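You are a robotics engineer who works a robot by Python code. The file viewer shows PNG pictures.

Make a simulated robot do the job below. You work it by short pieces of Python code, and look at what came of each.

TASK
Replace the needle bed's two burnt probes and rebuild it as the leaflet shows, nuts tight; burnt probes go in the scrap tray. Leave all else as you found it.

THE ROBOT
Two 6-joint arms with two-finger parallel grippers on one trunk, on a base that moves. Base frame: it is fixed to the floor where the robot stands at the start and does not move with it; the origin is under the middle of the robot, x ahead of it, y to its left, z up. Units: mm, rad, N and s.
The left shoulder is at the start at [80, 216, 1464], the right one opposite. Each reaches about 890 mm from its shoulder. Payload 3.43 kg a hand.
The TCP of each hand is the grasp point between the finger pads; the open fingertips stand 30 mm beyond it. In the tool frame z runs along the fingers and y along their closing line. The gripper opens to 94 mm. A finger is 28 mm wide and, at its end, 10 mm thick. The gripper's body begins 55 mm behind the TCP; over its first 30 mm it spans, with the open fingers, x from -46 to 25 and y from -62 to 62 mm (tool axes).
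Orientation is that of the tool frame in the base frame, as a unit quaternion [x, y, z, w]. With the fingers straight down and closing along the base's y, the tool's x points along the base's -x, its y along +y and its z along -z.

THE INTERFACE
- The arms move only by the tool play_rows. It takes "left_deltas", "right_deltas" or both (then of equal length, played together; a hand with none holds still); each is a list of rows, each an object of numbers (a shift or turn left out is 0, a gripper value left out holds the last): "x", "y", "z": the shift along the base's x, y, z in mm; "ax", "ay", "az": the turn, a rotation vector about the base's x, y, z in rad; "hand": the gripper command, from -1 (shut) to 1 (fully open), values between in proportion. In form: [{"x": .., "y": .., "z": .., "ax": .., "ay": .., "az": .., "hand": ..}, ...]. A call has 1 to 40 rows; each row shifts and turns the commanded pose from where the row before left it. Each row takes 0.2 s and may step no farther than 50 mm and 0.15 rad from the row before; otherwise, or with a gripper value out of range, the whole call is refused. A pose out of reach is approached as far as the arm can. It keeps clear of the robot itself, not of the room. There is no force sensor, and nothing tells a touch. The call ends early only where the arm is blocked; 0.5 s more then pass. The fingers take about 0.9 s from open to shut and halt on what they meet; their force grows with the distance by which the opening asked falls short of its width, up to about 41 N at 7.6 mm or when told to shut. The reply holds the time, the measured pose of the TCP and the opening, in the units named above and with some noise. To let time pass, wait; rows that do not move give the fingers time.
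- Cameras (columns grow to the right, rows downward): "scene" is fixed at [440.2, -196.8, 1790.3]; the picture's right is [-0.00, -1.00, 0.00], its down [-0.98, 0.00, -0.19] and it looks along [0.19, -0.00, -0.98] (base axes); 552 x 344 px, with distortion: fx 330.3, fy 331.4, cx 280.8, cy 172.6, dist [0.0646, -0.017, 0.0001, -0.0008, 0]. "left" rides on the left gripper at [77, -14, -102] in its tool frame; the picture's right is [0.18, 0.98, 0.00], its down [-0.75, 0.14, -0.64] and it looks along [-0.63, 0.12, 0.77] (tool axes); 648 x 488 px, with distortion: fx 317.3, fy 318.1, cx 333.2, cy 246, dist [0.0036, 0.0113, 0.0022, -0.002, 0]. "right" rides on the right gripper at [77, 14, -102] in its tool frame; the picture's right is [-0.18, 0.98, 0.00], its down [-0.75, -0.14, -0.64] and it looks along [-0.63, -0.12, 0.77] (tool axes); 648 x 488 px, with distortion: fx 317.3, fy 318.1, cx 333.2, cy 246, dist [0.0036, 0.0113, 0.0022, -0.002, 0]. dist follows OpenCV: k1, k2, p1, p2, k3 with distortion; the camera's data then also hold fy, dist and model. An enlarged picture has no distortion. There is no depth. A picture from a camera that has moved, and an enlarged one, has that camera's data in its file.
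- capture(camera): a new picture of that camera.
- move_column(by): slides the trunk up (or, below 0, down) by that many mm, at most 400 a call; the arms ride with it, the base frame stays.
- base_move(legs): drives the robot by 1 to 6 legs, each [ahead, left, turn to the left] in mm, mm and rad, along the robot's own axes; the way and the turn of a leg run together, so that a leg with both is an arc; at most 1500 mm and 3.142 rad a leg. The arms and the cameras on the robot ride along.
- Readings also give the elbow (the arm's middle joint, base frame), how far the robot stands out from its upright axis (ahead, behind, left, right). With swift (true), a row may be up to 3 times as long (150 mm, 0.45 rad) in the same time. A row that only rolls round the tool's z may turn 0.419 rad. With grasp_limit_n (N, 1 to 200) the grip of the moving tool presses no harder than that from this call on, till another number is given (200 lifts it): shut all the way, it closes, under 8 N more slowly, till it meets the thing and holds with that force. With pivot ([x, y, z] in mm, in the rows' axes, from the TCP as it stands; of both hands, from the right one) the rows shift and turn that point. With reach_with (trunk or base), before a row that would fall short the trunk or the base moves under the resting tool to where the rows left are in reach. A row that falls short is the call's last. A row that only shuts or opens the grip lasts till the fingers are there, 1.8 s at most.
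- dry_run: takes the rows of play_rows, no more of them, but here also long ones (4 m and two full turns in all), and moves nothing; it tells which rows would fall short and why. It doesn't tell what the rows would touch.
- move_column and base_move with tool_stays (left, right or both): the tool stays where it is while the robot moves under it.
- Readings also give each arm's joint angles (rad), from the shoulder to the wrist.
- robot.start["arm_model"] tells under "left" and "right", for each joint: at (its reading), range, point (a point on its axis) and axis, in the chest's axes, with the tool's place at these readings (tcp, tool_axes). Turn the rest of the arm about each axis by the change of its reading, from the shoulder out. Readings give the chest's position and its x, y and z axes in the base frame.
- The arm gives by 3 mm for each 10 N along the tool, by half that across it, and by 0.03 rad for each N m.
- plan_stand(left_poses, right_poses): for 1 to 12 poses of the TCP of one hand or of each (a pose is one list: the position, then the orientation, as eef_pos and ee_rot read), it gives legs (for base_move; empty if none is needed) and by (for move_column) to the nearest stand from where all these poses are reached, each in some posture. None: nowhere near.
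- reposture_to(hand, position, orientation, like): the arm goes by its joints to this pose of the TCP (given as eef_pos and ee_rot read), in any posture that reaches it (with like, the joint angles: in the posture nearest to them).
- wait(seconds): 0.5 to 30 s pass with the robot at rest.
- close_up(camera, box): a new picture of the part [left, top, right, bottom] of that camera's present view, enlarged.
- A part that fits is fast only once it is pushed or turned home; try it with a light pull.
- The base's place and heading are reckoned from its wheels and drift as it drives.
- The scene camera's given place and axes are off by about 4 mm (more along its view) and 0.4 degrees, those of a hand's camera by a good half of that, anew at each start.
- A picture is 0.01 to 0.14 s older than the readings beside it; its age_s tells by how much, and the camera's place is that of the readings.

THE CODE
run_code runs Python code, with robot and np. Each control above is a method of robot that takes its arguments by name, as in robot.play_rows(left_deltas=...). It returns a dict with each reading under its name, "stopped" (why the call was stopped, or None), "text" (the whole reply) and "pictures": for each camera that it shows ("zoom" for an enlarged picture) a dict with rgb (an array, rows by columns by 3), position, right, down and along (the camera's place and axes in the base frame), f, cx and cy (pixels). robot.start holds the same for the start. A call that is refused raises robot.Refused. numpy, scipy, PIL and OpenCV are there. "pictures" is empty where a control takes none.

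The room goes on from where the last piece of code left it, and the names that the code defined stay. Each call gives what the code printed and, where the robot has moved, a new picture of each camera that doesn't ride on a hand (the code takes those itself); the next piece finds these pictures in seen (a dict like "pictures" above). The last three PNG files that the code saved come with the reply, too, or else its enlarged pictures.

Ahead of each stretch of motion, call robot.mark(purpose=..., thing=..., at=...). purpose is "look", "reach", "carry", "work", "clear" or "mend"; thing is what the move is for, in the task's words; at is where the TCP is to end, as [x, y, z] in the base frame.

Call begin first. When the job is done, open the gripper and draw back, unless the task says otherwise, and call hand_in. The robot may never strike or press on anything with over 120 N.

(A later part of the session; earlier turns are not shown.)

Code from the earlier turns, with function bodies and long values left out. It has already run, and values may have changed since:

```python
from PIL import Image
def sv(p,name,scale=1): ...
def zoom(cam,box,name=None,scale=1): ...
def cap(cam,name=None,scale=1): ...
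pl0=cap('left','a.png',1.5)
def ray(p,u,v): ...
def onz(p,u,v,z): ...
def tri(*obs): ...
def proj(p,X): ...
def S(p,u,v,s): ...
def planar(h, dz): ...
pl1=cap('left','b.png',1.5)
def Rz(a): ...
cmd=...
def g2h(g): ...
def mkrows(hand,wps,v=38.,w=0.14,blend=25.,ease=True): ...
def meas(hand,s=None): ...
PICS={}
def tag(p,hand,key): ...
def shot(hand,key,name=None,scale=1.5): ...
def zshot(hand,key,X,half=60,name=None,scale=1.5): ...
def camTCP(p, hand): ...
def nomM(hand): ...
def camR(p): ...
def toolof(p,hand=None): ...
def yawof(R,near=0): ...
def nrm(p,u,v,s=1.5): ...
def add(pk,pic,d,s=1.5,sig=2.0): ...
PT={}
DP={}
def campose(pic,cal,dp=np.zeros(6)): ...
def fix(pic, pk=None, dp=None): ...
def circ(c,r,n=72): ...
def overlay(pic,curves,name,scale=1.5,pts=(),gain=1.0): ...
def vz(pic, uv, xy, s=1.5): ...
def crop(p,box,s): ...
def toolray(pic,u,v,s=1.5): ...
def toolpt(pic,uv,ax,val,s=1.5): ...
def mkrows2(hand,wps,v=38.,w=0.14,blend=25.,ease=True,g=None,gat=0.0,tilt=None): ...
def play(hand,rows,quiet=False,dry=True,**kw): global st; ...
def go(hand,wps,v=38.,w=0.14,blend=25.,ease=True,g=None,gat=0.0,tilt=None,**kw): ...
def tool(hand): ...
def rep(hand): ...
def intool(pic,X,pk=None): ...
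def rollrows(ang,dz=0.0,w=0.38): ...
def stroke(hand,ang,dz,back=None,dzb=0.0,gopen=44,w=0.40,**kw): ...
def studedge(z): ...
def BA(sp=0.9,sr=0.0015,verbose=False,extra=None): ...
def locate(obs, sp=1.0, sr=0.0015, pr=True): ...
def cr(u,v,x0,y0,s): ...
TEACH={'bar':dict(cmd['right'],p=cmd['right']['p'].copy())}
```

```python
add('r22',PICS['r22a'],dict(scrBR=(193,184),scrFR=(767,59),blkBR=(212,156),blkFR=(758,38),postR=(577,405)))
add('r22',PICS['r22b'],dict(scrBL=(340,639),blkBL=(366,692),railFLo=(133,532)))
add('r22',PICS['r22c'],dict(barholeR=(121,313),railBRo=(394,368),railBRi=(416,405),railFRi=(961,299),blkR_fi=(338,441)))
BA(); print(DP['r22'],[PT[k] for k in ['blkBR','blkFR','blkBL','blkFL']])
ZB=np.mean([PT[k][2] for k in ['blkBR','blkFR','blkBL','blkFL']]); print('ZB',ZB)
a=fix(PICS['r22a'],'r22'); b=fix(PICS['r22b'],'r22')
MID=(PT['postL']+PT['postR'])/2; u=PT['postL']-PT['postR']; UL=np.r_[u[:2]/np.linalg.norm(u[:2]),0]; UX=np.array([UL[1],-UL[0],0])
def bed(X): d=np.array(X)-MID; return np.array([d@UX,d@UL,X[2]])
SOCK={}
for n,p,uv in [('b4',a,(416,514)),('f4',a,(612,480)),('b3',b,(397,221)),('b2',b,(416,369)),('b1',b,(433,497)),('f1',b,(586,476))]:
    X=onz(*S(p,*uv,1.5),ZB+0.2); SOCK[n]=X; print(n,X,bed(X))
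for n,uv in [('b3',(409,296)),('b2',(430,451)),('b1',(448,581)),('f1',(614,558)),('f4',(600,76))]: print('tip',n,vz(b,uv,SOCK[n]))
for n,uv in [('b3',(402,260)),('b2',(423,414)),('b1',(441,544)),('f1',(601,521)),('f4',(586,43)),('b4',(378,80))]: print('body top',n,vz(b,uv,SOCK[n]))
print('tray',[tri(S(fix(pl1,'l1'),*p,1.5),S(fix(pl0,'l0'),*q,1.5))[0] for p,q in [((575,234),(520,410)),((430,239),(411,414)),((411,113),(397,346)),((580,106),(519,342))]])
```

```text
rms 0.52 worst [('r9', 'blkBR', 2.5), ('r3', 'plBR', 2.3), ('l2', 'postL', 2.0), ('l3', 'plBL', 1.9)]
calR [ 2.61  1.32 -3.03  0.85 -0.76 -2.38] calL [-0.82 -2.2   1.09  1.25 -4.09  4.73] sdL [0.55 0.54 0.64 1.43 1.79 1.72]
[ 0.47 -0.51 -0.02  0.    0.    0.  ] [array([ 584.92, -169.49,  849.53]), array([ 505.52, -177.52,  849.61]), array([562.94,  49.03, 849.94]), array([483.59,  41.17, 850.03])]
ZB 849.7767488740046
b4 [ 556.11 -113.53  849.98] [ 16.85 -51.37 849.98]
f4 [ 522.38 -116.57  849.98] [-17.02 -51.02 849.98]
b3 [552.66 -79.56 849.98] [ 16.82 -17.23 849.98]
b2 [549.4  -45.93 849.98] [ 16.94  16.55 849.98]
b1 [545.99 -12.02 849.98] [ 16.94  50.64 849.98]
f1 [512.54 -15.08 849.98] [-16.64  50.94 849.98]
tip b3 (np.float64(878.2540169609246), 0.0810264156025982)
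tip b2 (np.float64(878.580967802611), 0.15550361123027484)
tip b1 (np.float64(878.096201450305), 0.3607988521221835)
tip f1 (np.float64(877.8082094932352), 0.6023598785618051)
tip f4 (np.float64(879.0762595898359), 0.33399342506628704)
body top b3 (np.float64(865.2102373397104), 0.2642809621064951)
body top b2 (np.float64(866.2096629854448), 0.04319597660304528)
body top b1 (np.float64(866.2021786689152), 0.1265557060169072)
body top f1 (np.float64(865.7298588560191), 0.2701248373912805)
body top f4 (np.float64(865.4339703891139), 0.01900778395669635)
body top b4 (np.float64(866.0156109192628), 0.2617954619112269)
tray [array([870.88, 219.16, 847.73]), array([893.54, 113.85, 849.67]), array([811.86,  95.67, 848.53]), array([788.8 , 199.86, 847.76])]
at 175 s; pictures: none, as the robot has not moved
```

```python
def bedpt(a,b,z): return np.r_[(MID+a*UX+b*UL)[:2],z]
for i,bb in enumerate([51,17,-17,-51]):
    SOCK['f%d'%(i+1)]=bedpt(-17,bb-0.15,850); SOCK['b%d'%(i+1)]=bedpt(16.95,bb-0.3,850)
print(SOCK['f2'],SOCK['b4'],PT['redtip'],PT['bluetip'])
go('right',[dict(p=[548,-225,978],b=35),dict(p=[527.5,-301,940],b=20),dict(p=[527.5,-301,905],v=18)],g=26)
zshot('right','r23',[330,150],100,'a.png')
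robot.mark(purpose='reach',thing='burnt red probe',at=[SOCK['f2'][0],SOCK['f2'][1],884])
tg=SOCK['f2']+[0.8,-2.0,0]
go('left',[dict(p=[545,70,982],b=35),dict(p=[tg[0],tg[1],974],b=20),dict(p=[tg[0],tg[1],912],v=18)],g=24)
zshot('left','l9',[335,170],100,'b.png')
```

```text
[515.6  -49.04 850.  ] [ 556.21 -113.45  850.  ] [ 528.16 -301.58  863.36] [ 564.19 -261.75  863.72]
right t=177.3 cmd [ 527.5 -301.   905. ] yaw 96.00 | cam-cmd [-1.68  0.03  2.52] dyaw -0.29 tilt [-2.88  1.82] | eef-cmd [-1.  -0.8  3. ] -0.25 gap 26.4 q [0.323, -0.236, 0.0, 1.953, 0.002, -1.721, -1.995] chest 1463.3
left t=179.7 cmd [516.4  -51.04 912.  ] yaw 95.70 | cam-cmd [ 0.86  1.77 -0.7 ] dyaw 0.10 tilt [0.11 2.67] | eef-cmd [1.2  2.04 0.1 ] 0.22 gap 23.7 q [-0.824, 0.017, 0.0, 1.716, -0.003, -1.735, 2.494] chest 1463.3
at 180 s; pictures: scene, a.png, b.png
```

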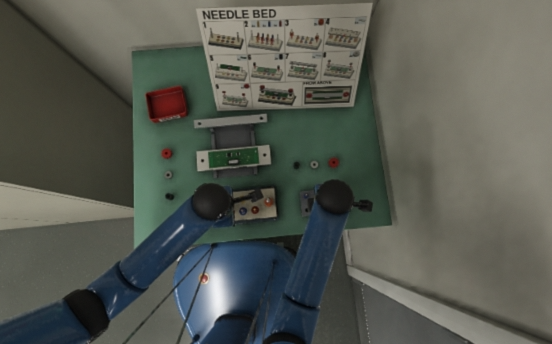

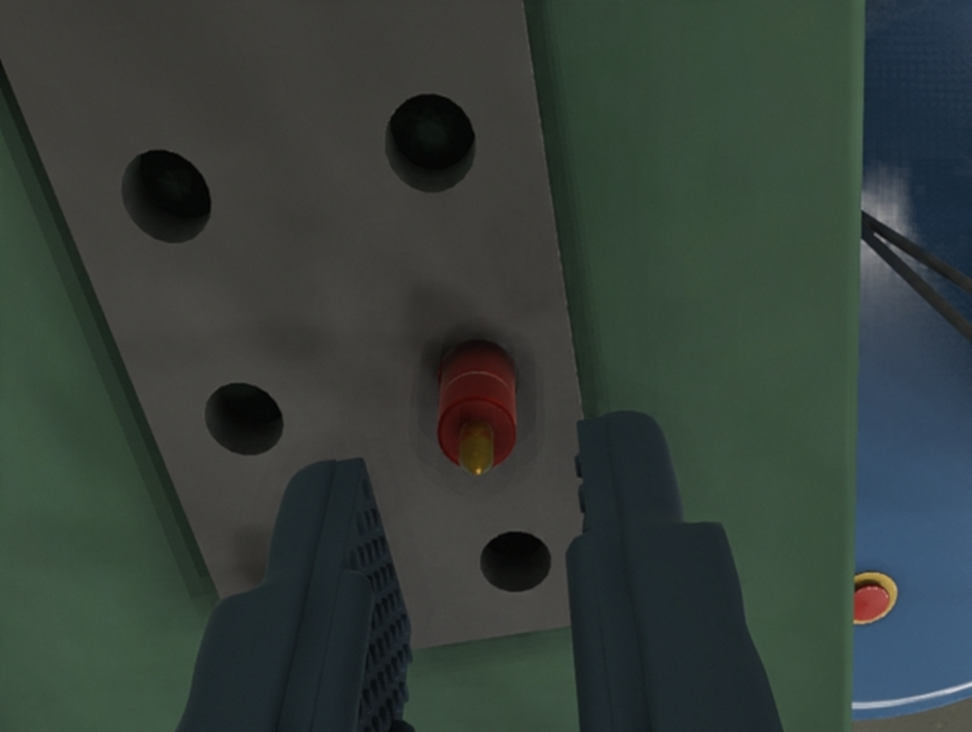

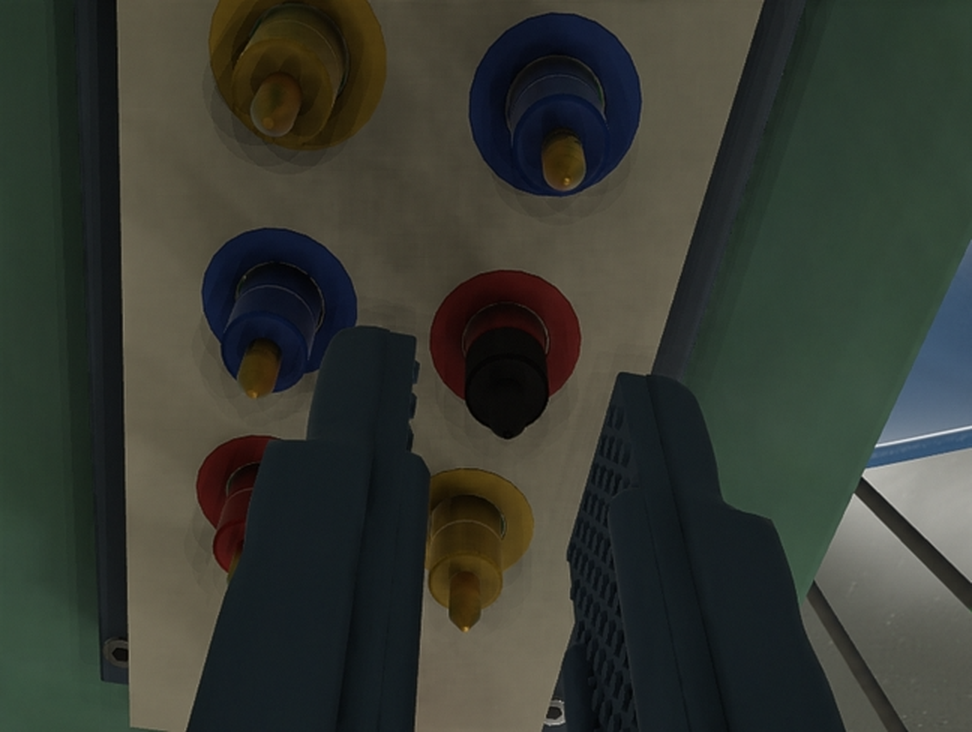

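```python
p=PICS['l9']
for uv in [(416,337),(307,440),(265,442),(192,725),(725,505),(770,519)]: print(uv,toolpt(p,uv,0,13.5))
for k,X in SOCK.items(): PT['s'+k]=X
x,t,R=locate([(p,dict(sf2=(505,343),sf3=(555,105),sb2=(280,300),scrBL=(121,655)))])
e=np.r_[SOCK['f2'][:2],884]-t; print(e); assert np.linalg.norm(e[:2])<3
go('left',[dict(dp=[e[0],e[1],-6],b=3),dict(dp=[0,0,e[2]+6])],v=12)
zshot('left','l10',[335,190],80,'a.png')
```

```text
(416, 337) [ 13.5  -13.11  30.13]
(307, 440) [ 13.5  -23.16   2.65]
(265, 442) [ 13.5  -27.19   1.02]
(192, 725) [ 13.5  -26.79 -39.59]
(725, 505) [13.5  21.35  2.8 ]
(770, 519) [13.5  26.09  1.42]
locate res [ 0.28 -0.67  0.32  0.25 -0.31  0.93 -0.25 -0.55] TCP [516.65 -48.85 911.38] -cmd [ 0.25  2.19 -0.62] yaw 95.79 tilt [0.08 2.54]
[ -1.05  -0.19 -27.38]
left t=181.0 cmd [515.35 -51.23 884.62] yaw 95.70 | cam-cmd [ 0.41 -0.39  0.02] dyaw 0.07 tilt [1.56 1.04] | eef-cmd [-0.35  1.43  0.18] 0.22 gap 23.7 q [-0.831, 0.016, 0.0, 1.634, -0.003, -1.651, 2.501] chest 1463.3
at 181 s; pictures: scene, a.png
```

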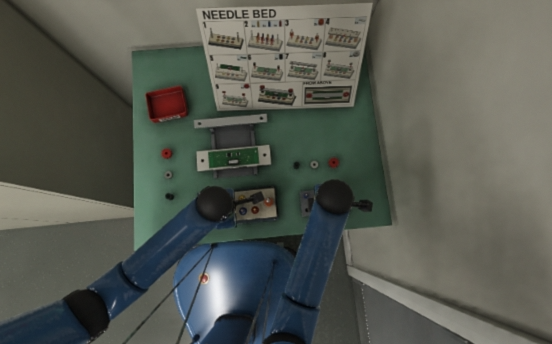

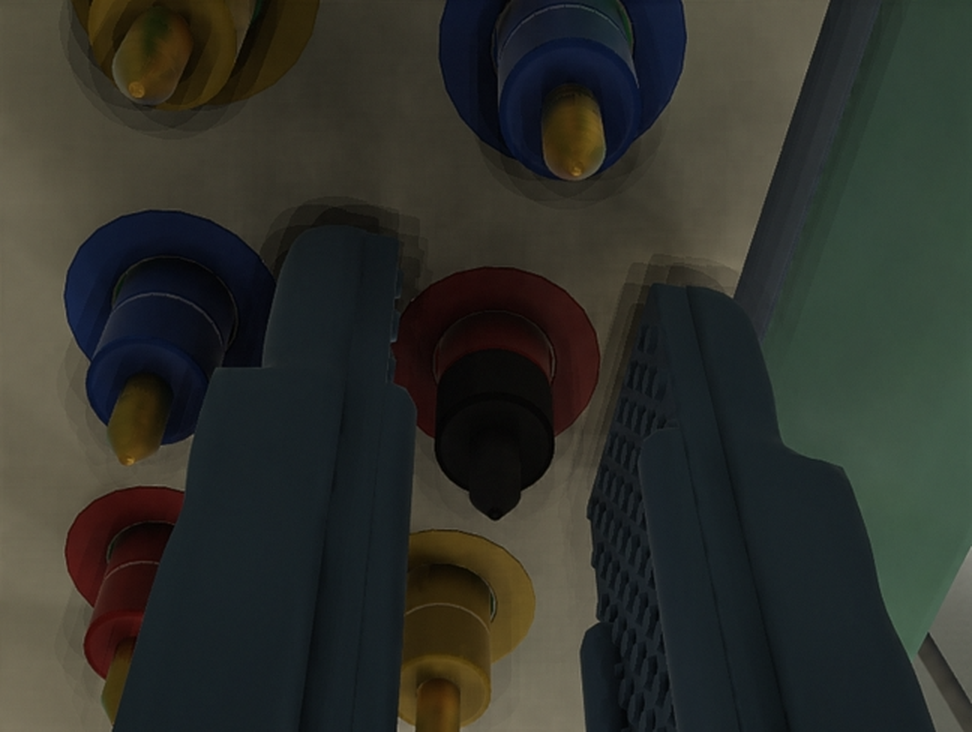

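```python
play('left',[dict(hand=-1)])
zshot('left','l11',[335,190],60)
robot.mark(purpose='work',thing='burnt red probe',at=[515.6,-49,910])
go('left',[dict(dp=[0,0,9])],v=4)
zshot('left','l12',[335,190],60)
Image.fromarray(np.hstack([PICS['l11']['rgb'],PICS['l12']['rgb']])).point(lambda v:min(255,v*1.5)).save('a.png')
```

```text
left t=181.7 cmd [515.35 -51.23 884.62] yaw 95.70 | cam-cmd [ 0.62 -0.49 -0.28] dyaw 0.07 tilt [1.68 1.05] | eef-cmd [-0.15  1.33 -0.02] 0.14 gap 11.0 q [-0.829, 0.016, 0.0, 1.634, -0.003, -1.651, 2.501] chest 1463.3
left t=182.8 cmd [515.35 -51.23 893.62] yaw 95.70 | cam-cmd [1.21 0.38 1.83] dyaw 0.10 tilt [1.02 0.92] | eef-cmd [-0.65 -0.37  1.28] 0.14 gap 11.0 q [-0.827, 0.014, 0.0, 1.667, -0.002, -1.682, 2.498] chest 1463.3
at 183 s; pictures: scene, a.png
```

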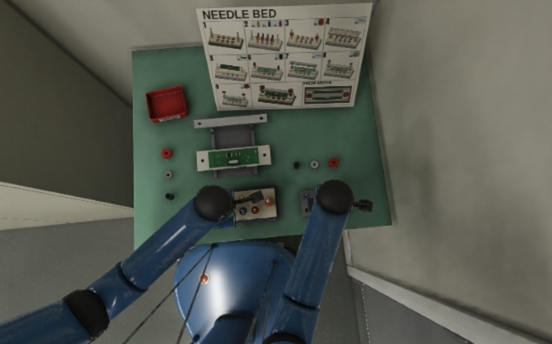

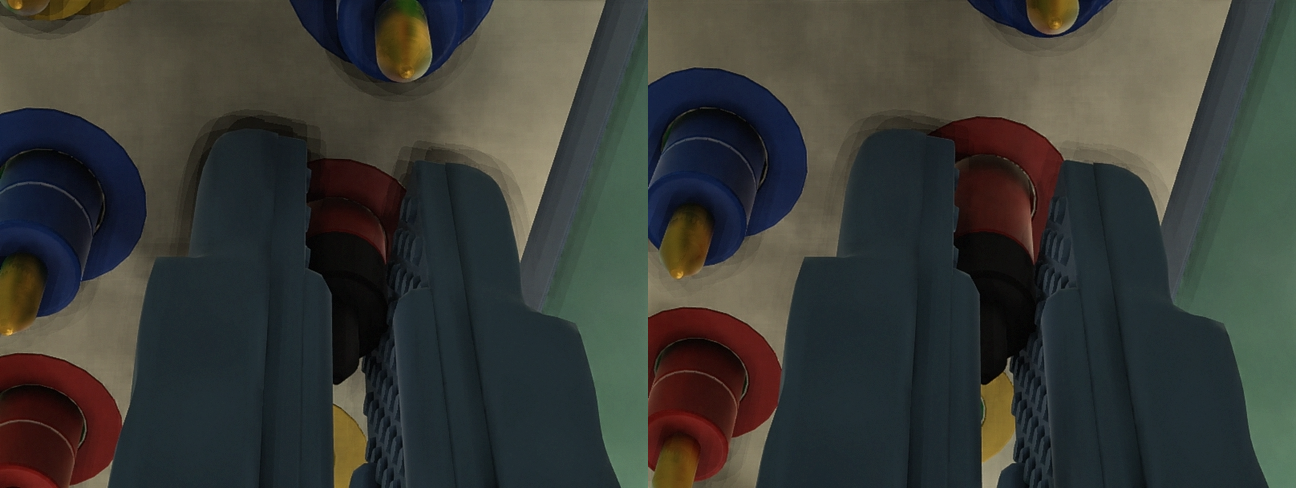

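```python
robot.mark(purpose='carry',thing='burnt red probe',at=[835,175,870])
go('left',[dict(dp=[0,0,48])],v=18)
zshot('left','l13',[335,160],70,'a.png')
```

```text
left t=184.1 cmd [515.35 -51.23 941.62] yaw 95.70 | cam-cmd [0.37 3.55 0.38] dyaw 0.12 tilt [1.   1.67] | eef-cmd [-0.45  2.53  0.68] 0.22 gap 11.0 q [-0.826, 0.021, 0.0, 1.808, -0.003, -1.829, 2.494] chest 1463.3
at 184 s; pictures: scene, a.png
```

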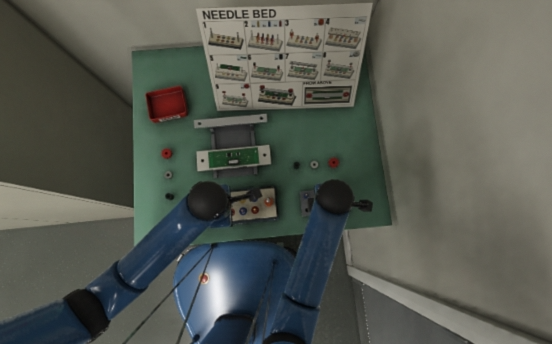

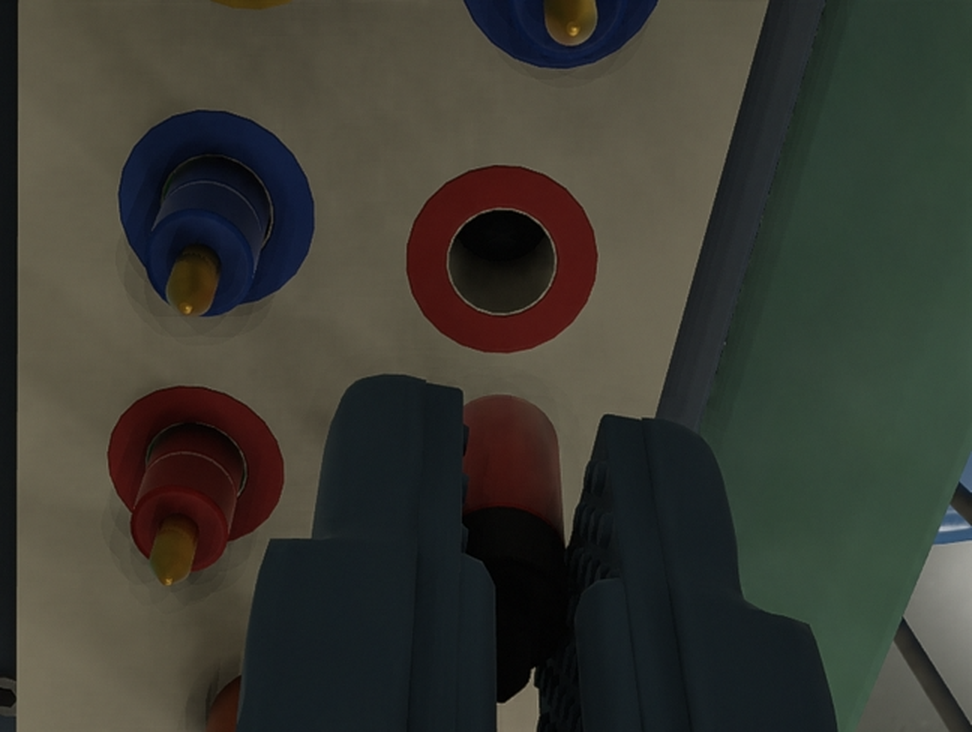

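```python
p=PICS['l13']; xb=-1.5+6
print(toolpt(p,(508,395),0,xb),toolpt(p,(508,507),0,xb))
x,t,R=locate([(p,dict(sf2=(502,260),sb2=(216,207),sb1=(196,468)))])
a=fix(p,dp=x); print('hole dia',np.linalg.norm(onz(*S(a,448,260,1.5),850)-onz(*S(a,556,262,1.5),850)),np.linalg.norm(onz(*S(a,502,209,1.5),850)-onz(*S(a,501,314,1.5),850)))
def addturn(rows,key,ang,i0=0,i1=None):
    i1=len(rows) if i1 is None else i1; n=i1-i0
    for r in rows[i0:i1]: r[key]=r.get(key,0)+ang/n
    return rows
TH=0.45; LP=47.0
def traypose(xb,yb,clear=2.5):
    return np.array([xb,yb,822.5+clear+6*np.sin(TH)])-LP*np.array([np.sin(TH),0,-np.cos(TH)])
tp=traypose(856,180); print(tp)
rows=mkrows2('left',[dict(p=[620,15,950],b=50),dict(p=[tp[0]-10,tp[1],925],b=30),dict(p=tp+[0,0,0],v=16)],v=38)
addturn(rows,'ay',-TH,1,len(rows)-4)
play('left',rows)
shot('left','l14','a.png')
```

```text
[ 4.5  -0.59 49.54] [ 4.5  -0.88 27.61]
locate res [ 0.12  0.35  0.19  0.44 -0.22 -0.97] TCP [515.29 -47.9  941.49] -cmd [-0.06  3.33 -0.13] yaw 95.81 tilt [0.85 1.49]
hole dia 12.847966767137164 12.764516002129827
[835.56 180.   869.93]
left t=187.4 cmd [835.56 180.   869.93] yaw 95.70 | cam-cmd [0.7  1.81 2.15] dyaw -0.47 tilt [441.84   0.55] | eef-cmd [-0.26  0.9   1.67] -0.43 gap 11.0 q [-0.073, 0.382, 0.0, 1.035, -0.04, -0.96, 1.761] chest 1463.4
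at 187 s; pictures: scene, a.png
```

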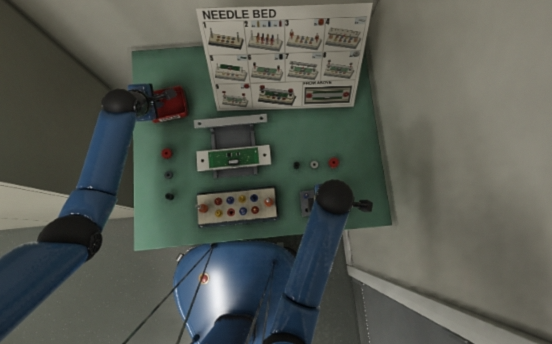

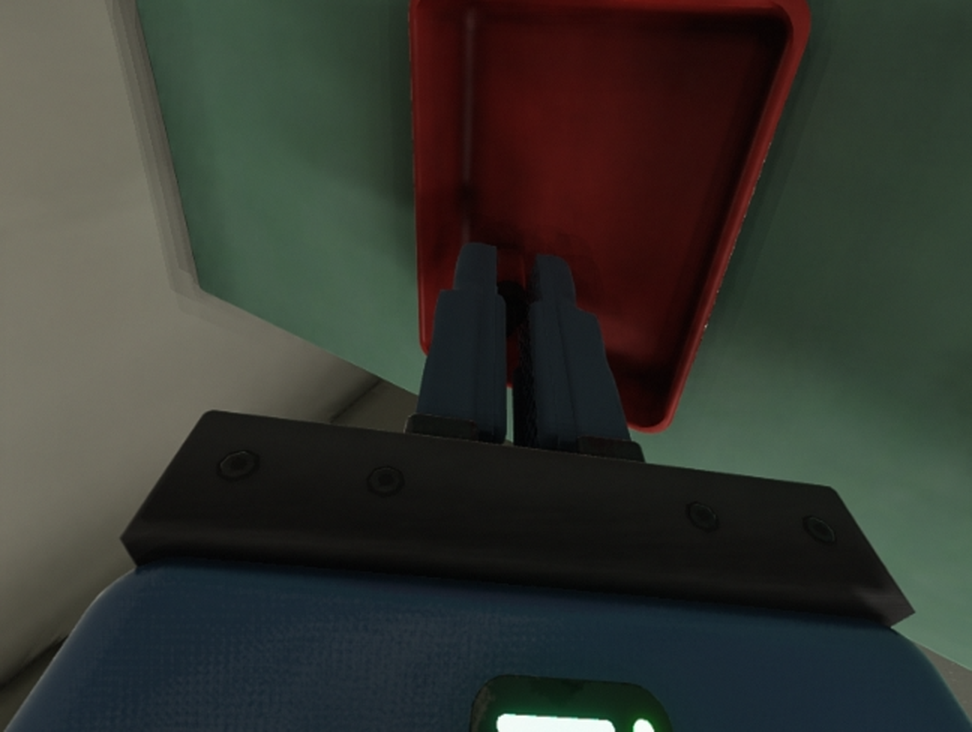

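```python
robot.mark(purpose='clear',thing='burnt red probe',at=[820,180,905])
play('left',[dict(hand=g2h(25))])
shot('left','l15','a.png')
robot.mark(purpose='reach',thing='burnt blue probe',at=[SOCK['b4'][0],SOCK['b4'][1],884])
tg=SOCK['b4']+[0,-2.0,0]
rows=mkrows2('left',[dict(dp=[-18,0,45],v=22,b=20),dict(p=[640,-30,965],b=50),dict(p=[tg[0],tg[1],950],b=18),dict(p=[tg[0],tg[1],912],v=16)],v=38)
addturn(rows,'ay',TH,2,len(rows)-5)
play('left',rows)
zshot('left','l16',[335,150],110,'b.png')
zoom('scene',[135,75,200,130],'c.png',1.3)
```

```text
left t=188.5 cmd [835.56 180.   869.93] yaw 95.70 | cam-cmd [0.03 2.28 0.09] dyaw -0.42 tilt [435.36   2.21] | eef-cmd [ 0.34  1.7  -0.73] -0.52 gap 25.7 q [-0.073, 0.384, 0.0, 1.026, -0.042, -0.962, 1.763] chest 1463.3
left t=192.0 cmd [ 556.21 -115.45  912.  ] yaw 95.70 | cam-cmd [ 0.33  5.73 -0.49] dyaw 0.09 tilt [ 1.75 -0.71] | eef-cmd [-1.81  6.05 -1.8 ] -0.02 gap 25.7 q [-0.855, 0.215, 0.0, 1.47, -0.002, -1.682, 2.525] chest 1463.3
at 192 s; pictures: scene, a.png, b.png, c.png
```

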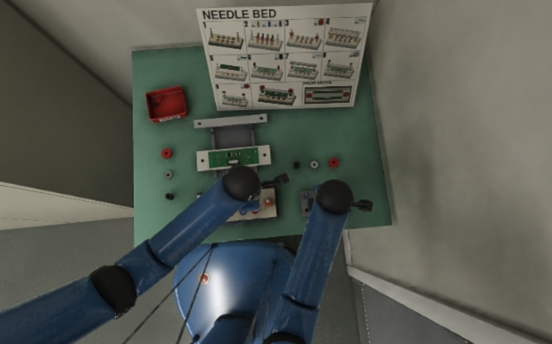

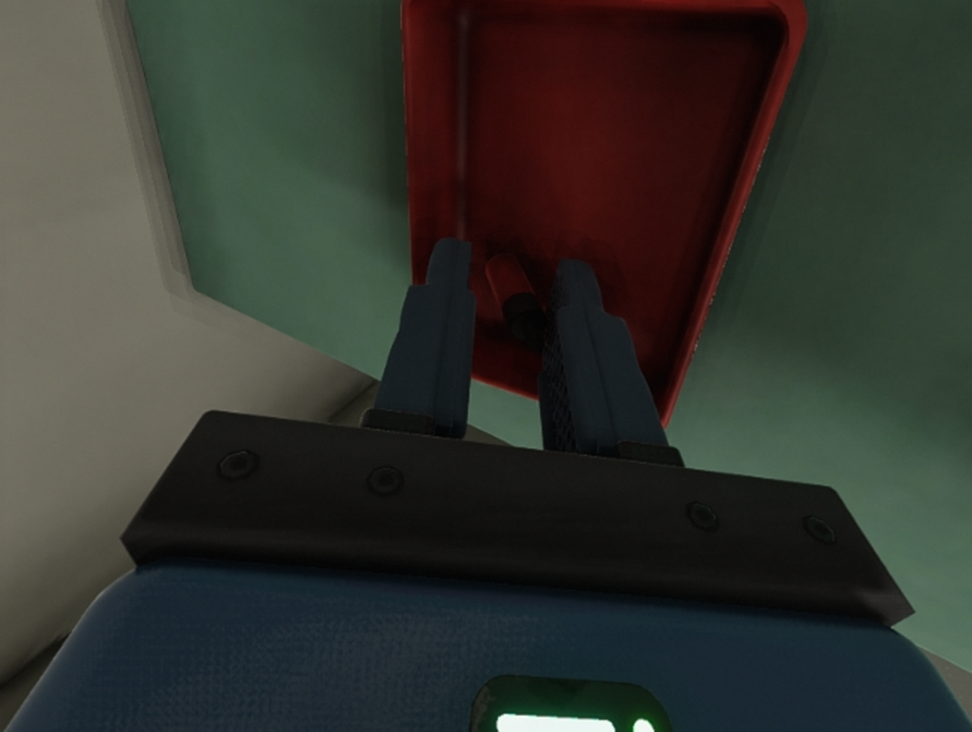

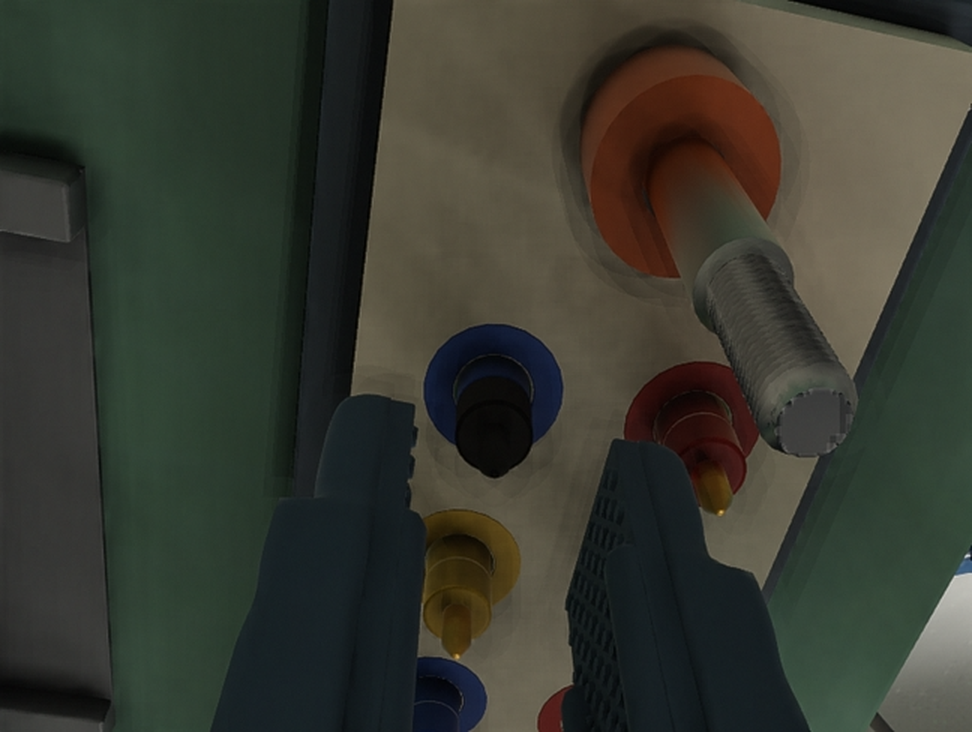

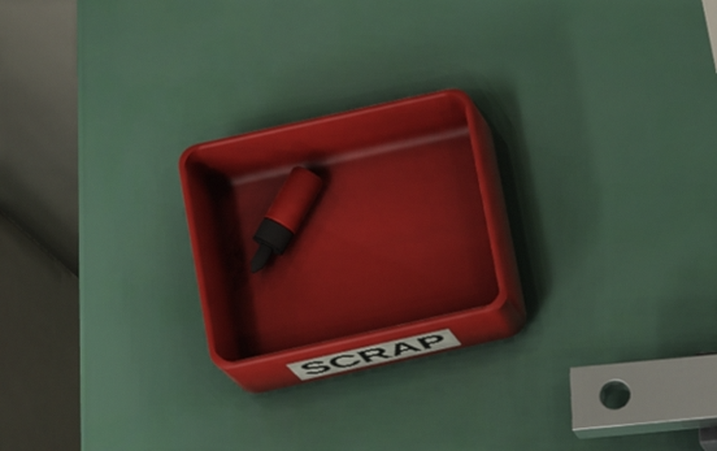

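```python
x,t,R=locate([(PICS['l16'],dict(sb4=(493,388),postR=(812,422),railFRi=(70,240)))])
e=np.r_[SOCK['b4'][:2],884]-t; print(e); assert np.linalg.norm(e[:2])<6
go('left',[dict(dp=[e[0],e[1],-5],b=3),dict(dp=[0,0,e[2]+5])],v=12)
zshot('left','l17',[335,190],80,'a.png')
```

```text
locate res [ 0.29  0.41  0.23 -0.33 -0.11  0.39] TCP [ 554.63 -110.22  911.91] -cmd [-1.57  5.23 -0.09] yaw 95.8 tilt [ 1.72 -0.19]
[  1.57  -3.23 -27.91]
left t=193.1 cmd [ 557.78 -118.67  884.09] yaw 95.70 | cam-cmd [0.71 1.22 1.09] dyaw 0.04 tilt [ 2.52 -2.25] | eef-cmd [0.02 1.27 0.21] -0.02 gap 25.7 q [-0.857, 0.237, 0.0, 1.354, -0.002, -1.59, 2.527] chest 1463.3
at 193 s; pictures: scene, a.png
```

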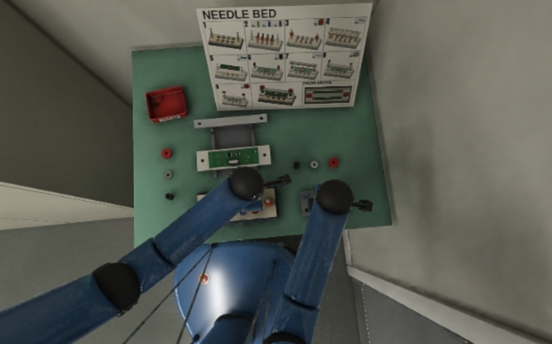

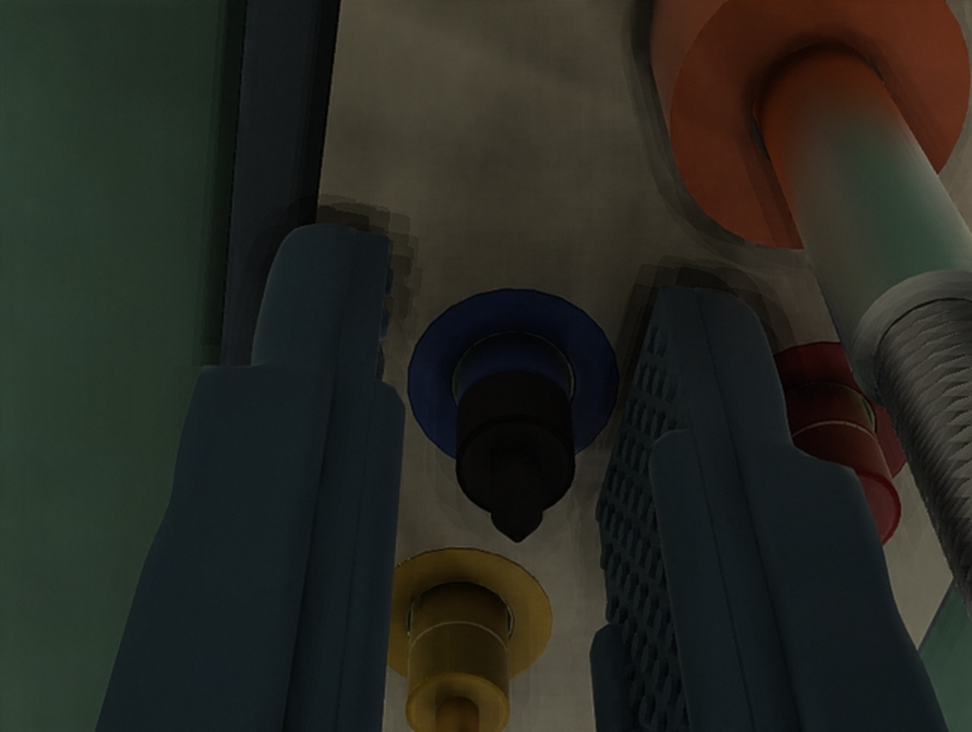

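```python
x,t,R=locate([(PICS['l17'],dict(sb4=(513,381),sb3=(464,621)))])
e=np.r_[SOCK['b4'][:2]-t[:2],0]; print(e); assert np.linalg.norm(e)<6
play('left',[dict(x=e[0],y=e[1]*0.6),dict(hand=-1)])
zshot('left','l18',[335,190],60)
robot.mark(purpose='work',thing='burnt blue probe',at=[556,-113,940])
go('left',[dict(dp=[0,0,14],v=5,b=2),dict(dp=[0,0,44])],v=18)
zshot('left','l19',[335,160],70)
Image.fromarray(np.hstack([PICS['l18']['rgb'],PICS['l19']['rgb']])).point(lambda v:min(255,v*1.5)).save('a.png')
```

```text
locate res [ 1.02  0.93 -1.19 -0.8 ] TCP [ 558.28 -116.42  885.41] -cmd [0.5  2.25 1.33] yaw 95.72 tilt [ 2.51 -2.32]
[-2.07  2.98  0.  ]
left t=194.0 cmd [ 555.71 -116.89  884.09] yaw 95.70 | cam-cmd [0.16 2.7  0.04] dyaw 0.10 tilt [ 3.16 -1.42] | eef-cmd [-0.01  1.69 -0.39] -0.02 gap 10.6 q [-0.859, 0.229, 0.0, 1.365, -0.002, -1.592, 2.529] chest 1463.3
left t=195.8 cmd [ 555.71 -116.89  942.09] yaw 95.70 | cam-cmd [0.55 2.2  0.63] dyaw 0.06 tilt [ 1.63 -0.58] | eef-cmd [2.09 1.29 0.51] -0.02 gap 10.6 q [-0.859, 0.229, 0.0, 1.546, -0.002, -1.775, 2.527] chest 1463.3
at 196 s; pictures: scene, a.png
```

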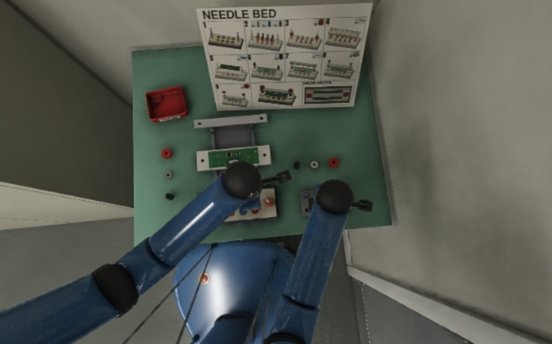

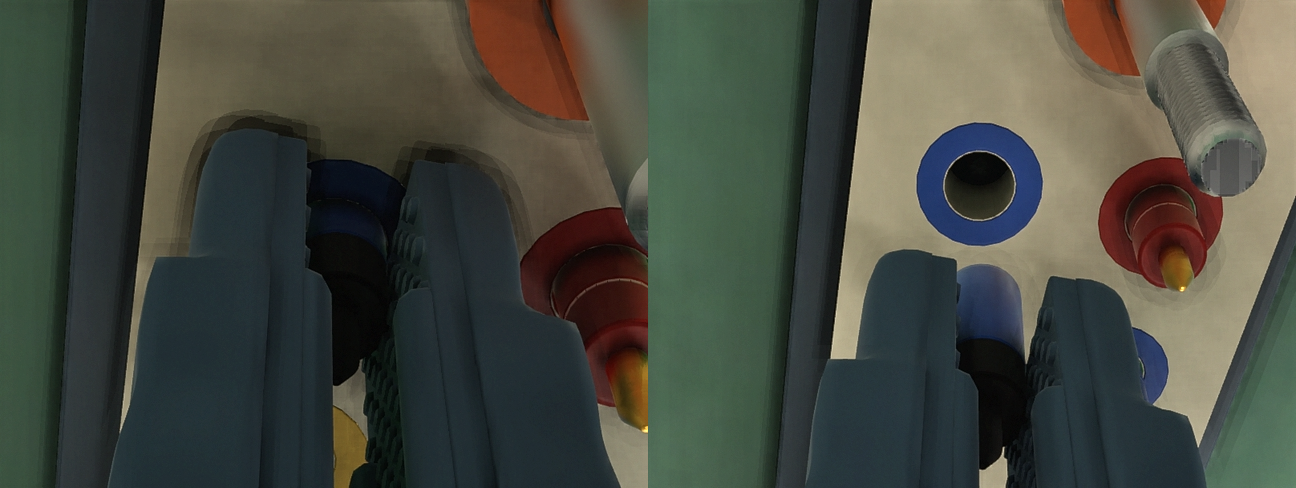

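```python
robot.mark(purpose='carry',thing='burnt blue probe',at=[841,146,870])
tp=traypose(862,146)
rows=mkrows2('left',[dict(p=[640,-40,952],b=50),dict(p=[tp[0]-10,tp[1],925],b=30),dict(p=tp,v=16)],v=38)
addturn(rows,'ay',-TH,1,len(rows)-4)
play('left',rows)
shot('left','l20','a.png')
robot.mark(purpose='clear',thing='burnt blue probe',at=[565,160,960])
play('left',[dict(hand=g2h(25))])
rows=mkrows2('left',[dict(dp=[-18,0,45],v=22,b=20),dict(p=[700,155,960],b=50),dict(p=[562,160,960])],v=38)
addturn(rows,'ay',TH,2,len(rows)-1)
rows[4]['hand']=g2h(36)
play('left',rows)
zoom('scene',[135,75,200,130],'c.png',1.3)
```

```text
left t=199.0 cmd [841.56 146.   869.93] yaw 95.70 | cam-cmd [-0.58  2.65  1.02] dyaw -0.31 tilt [438.52  -1.18] | eef-cmd [-0.16  2.3   1.47] -0.50 gap 10.6 q [-0.14, 0.415, 0.0, 0.981, -0.073, -0.946, 1.841] chest 1463.4
left t=199.8 cmd [841.56 146.   869.93] yaw 95.70 | cam-cmd [ 0.62  2.3  -1.6 ] dyaw -0.42 tilt [437.04   0.6 ] | eef-cmd [-0.36  2.1  -0.43] -0.38 gap 24.6 q [-0.14, 0.419, 0.0, 0.972, -0.075, -0.944, 1.841] chest 1463.3
left t=202.5 cmd [562. 160. 960.] yaw 95.70 | cam-cmd [ 1.44  3.78 -0.57] dyaw 0.12 tilt [ 8.03 -2.61] | eef-cmd [ 0.7  2.7 -0.2] 0.14 gap 35.5 q [-0.178, -0.148, 0.0, 2.042, 0.0, -1.885, 1.848] chest 1463.3
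at 202 s; pictures: scene, a.png, c.png
```

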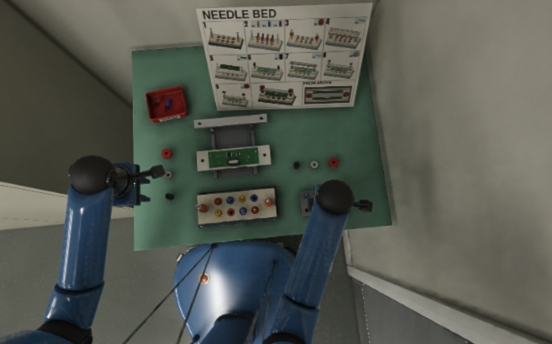

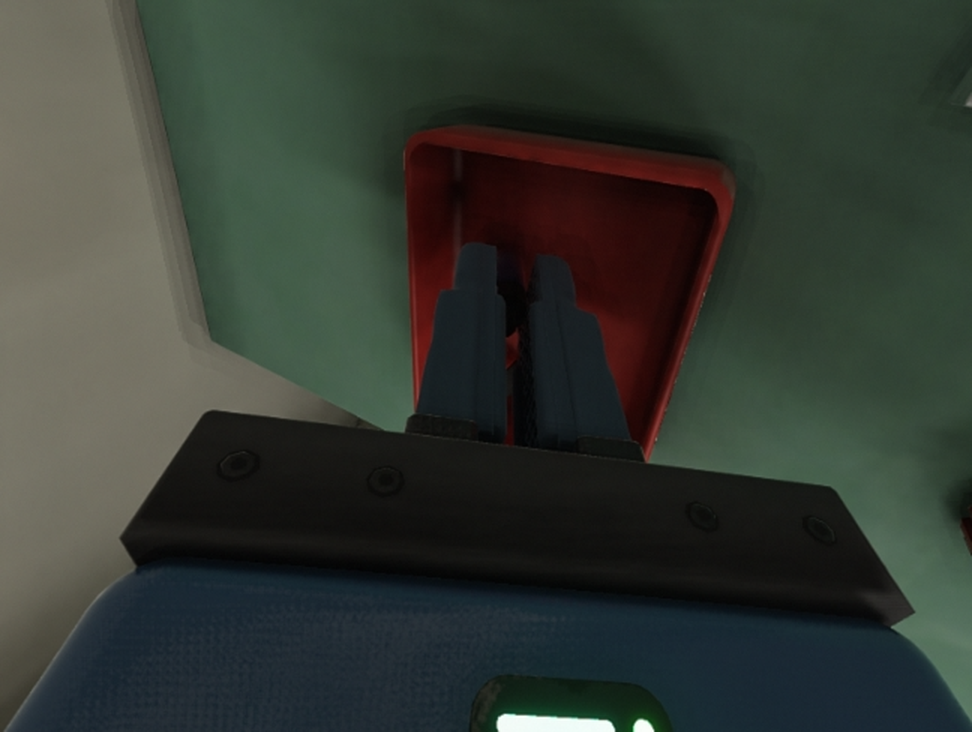

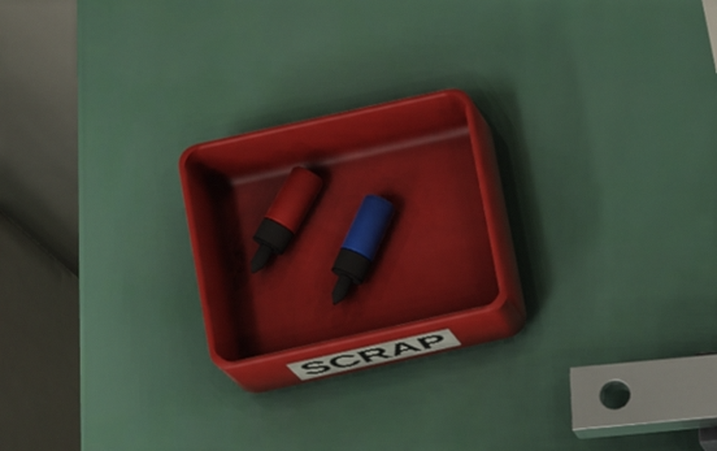

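```python
d=dict(Hf3=(430,143),Hb3=(166,196),Hb2=(244,418),Hf1=(516,561),redtip=(479,472))
add('r23',PICS['r23'],d); BA()
t=toolof(PICS['r23'])[0]+DP['r23'][:3]; print(t,t-cmd['right']['p'],PT['redtip'])
robot.mark(purpose='reach',thing='red spare probe',at=[528,-301.5,871])
e=np.r_[PT['redtip'][:2],871.5]-t; print(e)
go('right',[dict(dp=[e[0],e[1],-10],b=4),dict(dp=[0,0,e[2]+10])],v=13)
zshot('right','r24',[330,190],80,'a.png')
```

```text
rms 0.52 worst [('r9', 'blkBR', 2.5), ('r3', 'plBR', 2.3), ('l2', 'postL', 2.0), ('l3', 'plBL', 1.9)]
calR [ 2.65  1.28 -3.03  0.81 -0.86 -2.35] calL [-0.82 -2.21  1.07  1.22 -4.06  4.77] sdL [0.55 0.55 0.64 1.43 1.79 1.7 ]
[ 526.31 -300.14  907.37] [-1.19  0.86  2.37] [ 528.04 -301.65  863.33]
[  1.73  -1.5  -35.87]
right t=203.8 cmd [ 529.23 -302.5   869.13] yaw 96.00 | cam-cmd [-0.57 -0.96  0.61] dyaw -0.30 tilt [-4.45  0.92] | eef-cmd [-1.03 -1.3   1.97] -0.25 gap 26.4 q [0.332, -0.225, 0.0, 1.829, 0.002, -1.607, -2.002] chest 1463.3
at 204 s; pictures: scene, a.png
```

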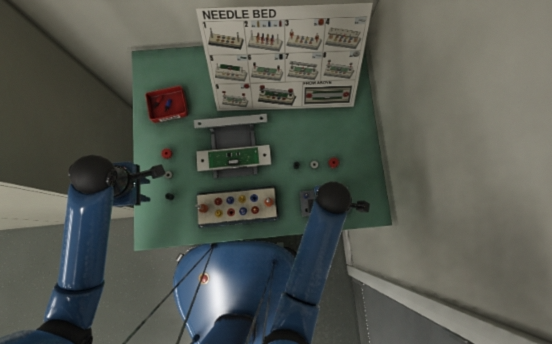

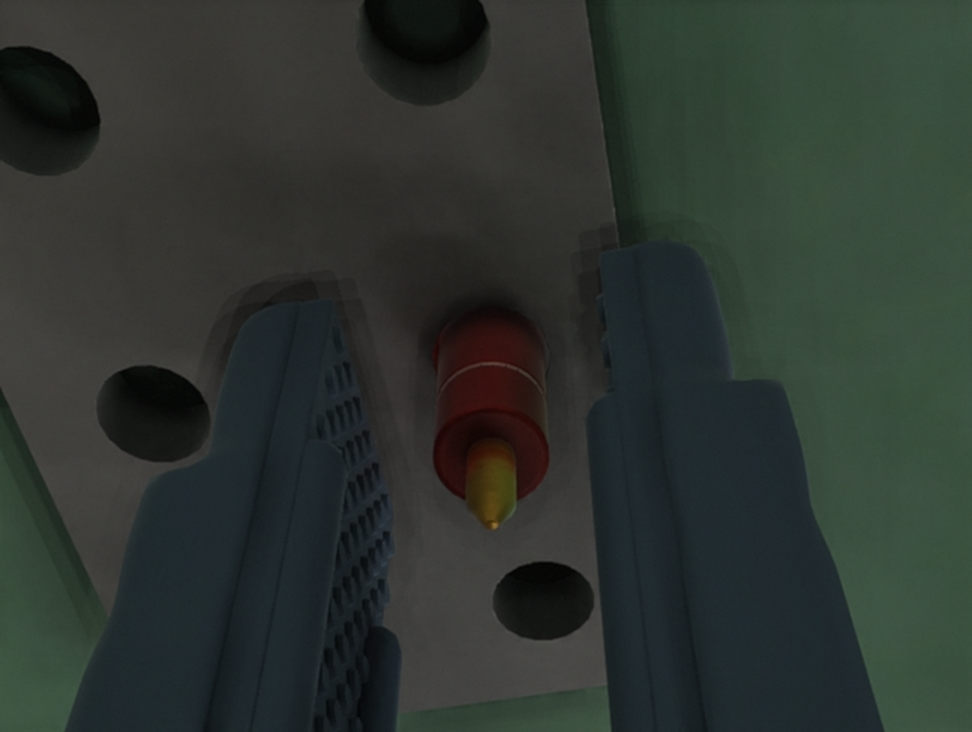

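```python
x,t,R=locate([(PICS['r24'],dict(Hb2=(153,413),Hf1=(543,601),redtip=(493,527)))])
e=np.r_[PT['redtip'][:2]-t[:2],0]; print(e, R.T@(PT['redtip']-t)); assert np.linalg.norm(e)<3
play('right',[dict(x=e[0],y=e[1]*0.6),dict(hand=-1)])
zshot('right','r25',[330,190],80,'a.png')
robot.mark(purpose='carry',thing='red spare probe',at=[SOCK['f2'][0],SOCK['f2'][1],885])
tg=SOCK['f2']
go('right',[dict(dp=[0,0,22],v=10,b=3),dict(dp=[0,0,40],b=25),dict(p=[490,-215,955],b=35),dict(p=[485,-120,952],b=30),dict(p=[tg[0],tg[1]-0.5,945],b=15),dict(p=[tg[0],tg[1]-0.5,912],v=14)])
zshot('right','r26',[330,165],90,'b.png'); zshot('right','r26z',[330,170],45,'c.png')
```

```text
locate res [ 0.01  0.22  0.76  0.62 -0.46 -0.47] TCP [ 528.16 -302.82  870.36] -cmd [-1.07 -0.31  1.23] yaw 95.72 tilt [-4.61  1.25]
[-0.12  1.17  0.  ] [-1.16 -0.03  7.04]
right t=204.8 cmd [ 529.11 -301.8   869.13] yaw 96.00 | cam-cmd [-1.38 -0.35  0.42] dyaw -0.25 tilt [-3.12  0.98] | eef-cmd [ 0.29 -1.5   1.57] -0.25 gap 10.7 q [0.328, -0.225, 0.0, 1.829, 0.002, -1.607, -1.998] chest 1463.3
right t=208.0 cmd [515.6  -49.54 912.  ] yaw 96.00 | cam-cmd [ 0.5  -0.04  0.33] dyaw -0.27 tilt [-4.61  0.73] | eef-cmd [ 0.5  -1.46  0.1 ] -0.25 gap 10.7 q [-0.586, -0.164, 0.0, 1.904, 0.003, -1.742, -1.084] chest 1463.3
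at 208 s; pictures: scene, a.png, b.png, c.png
```

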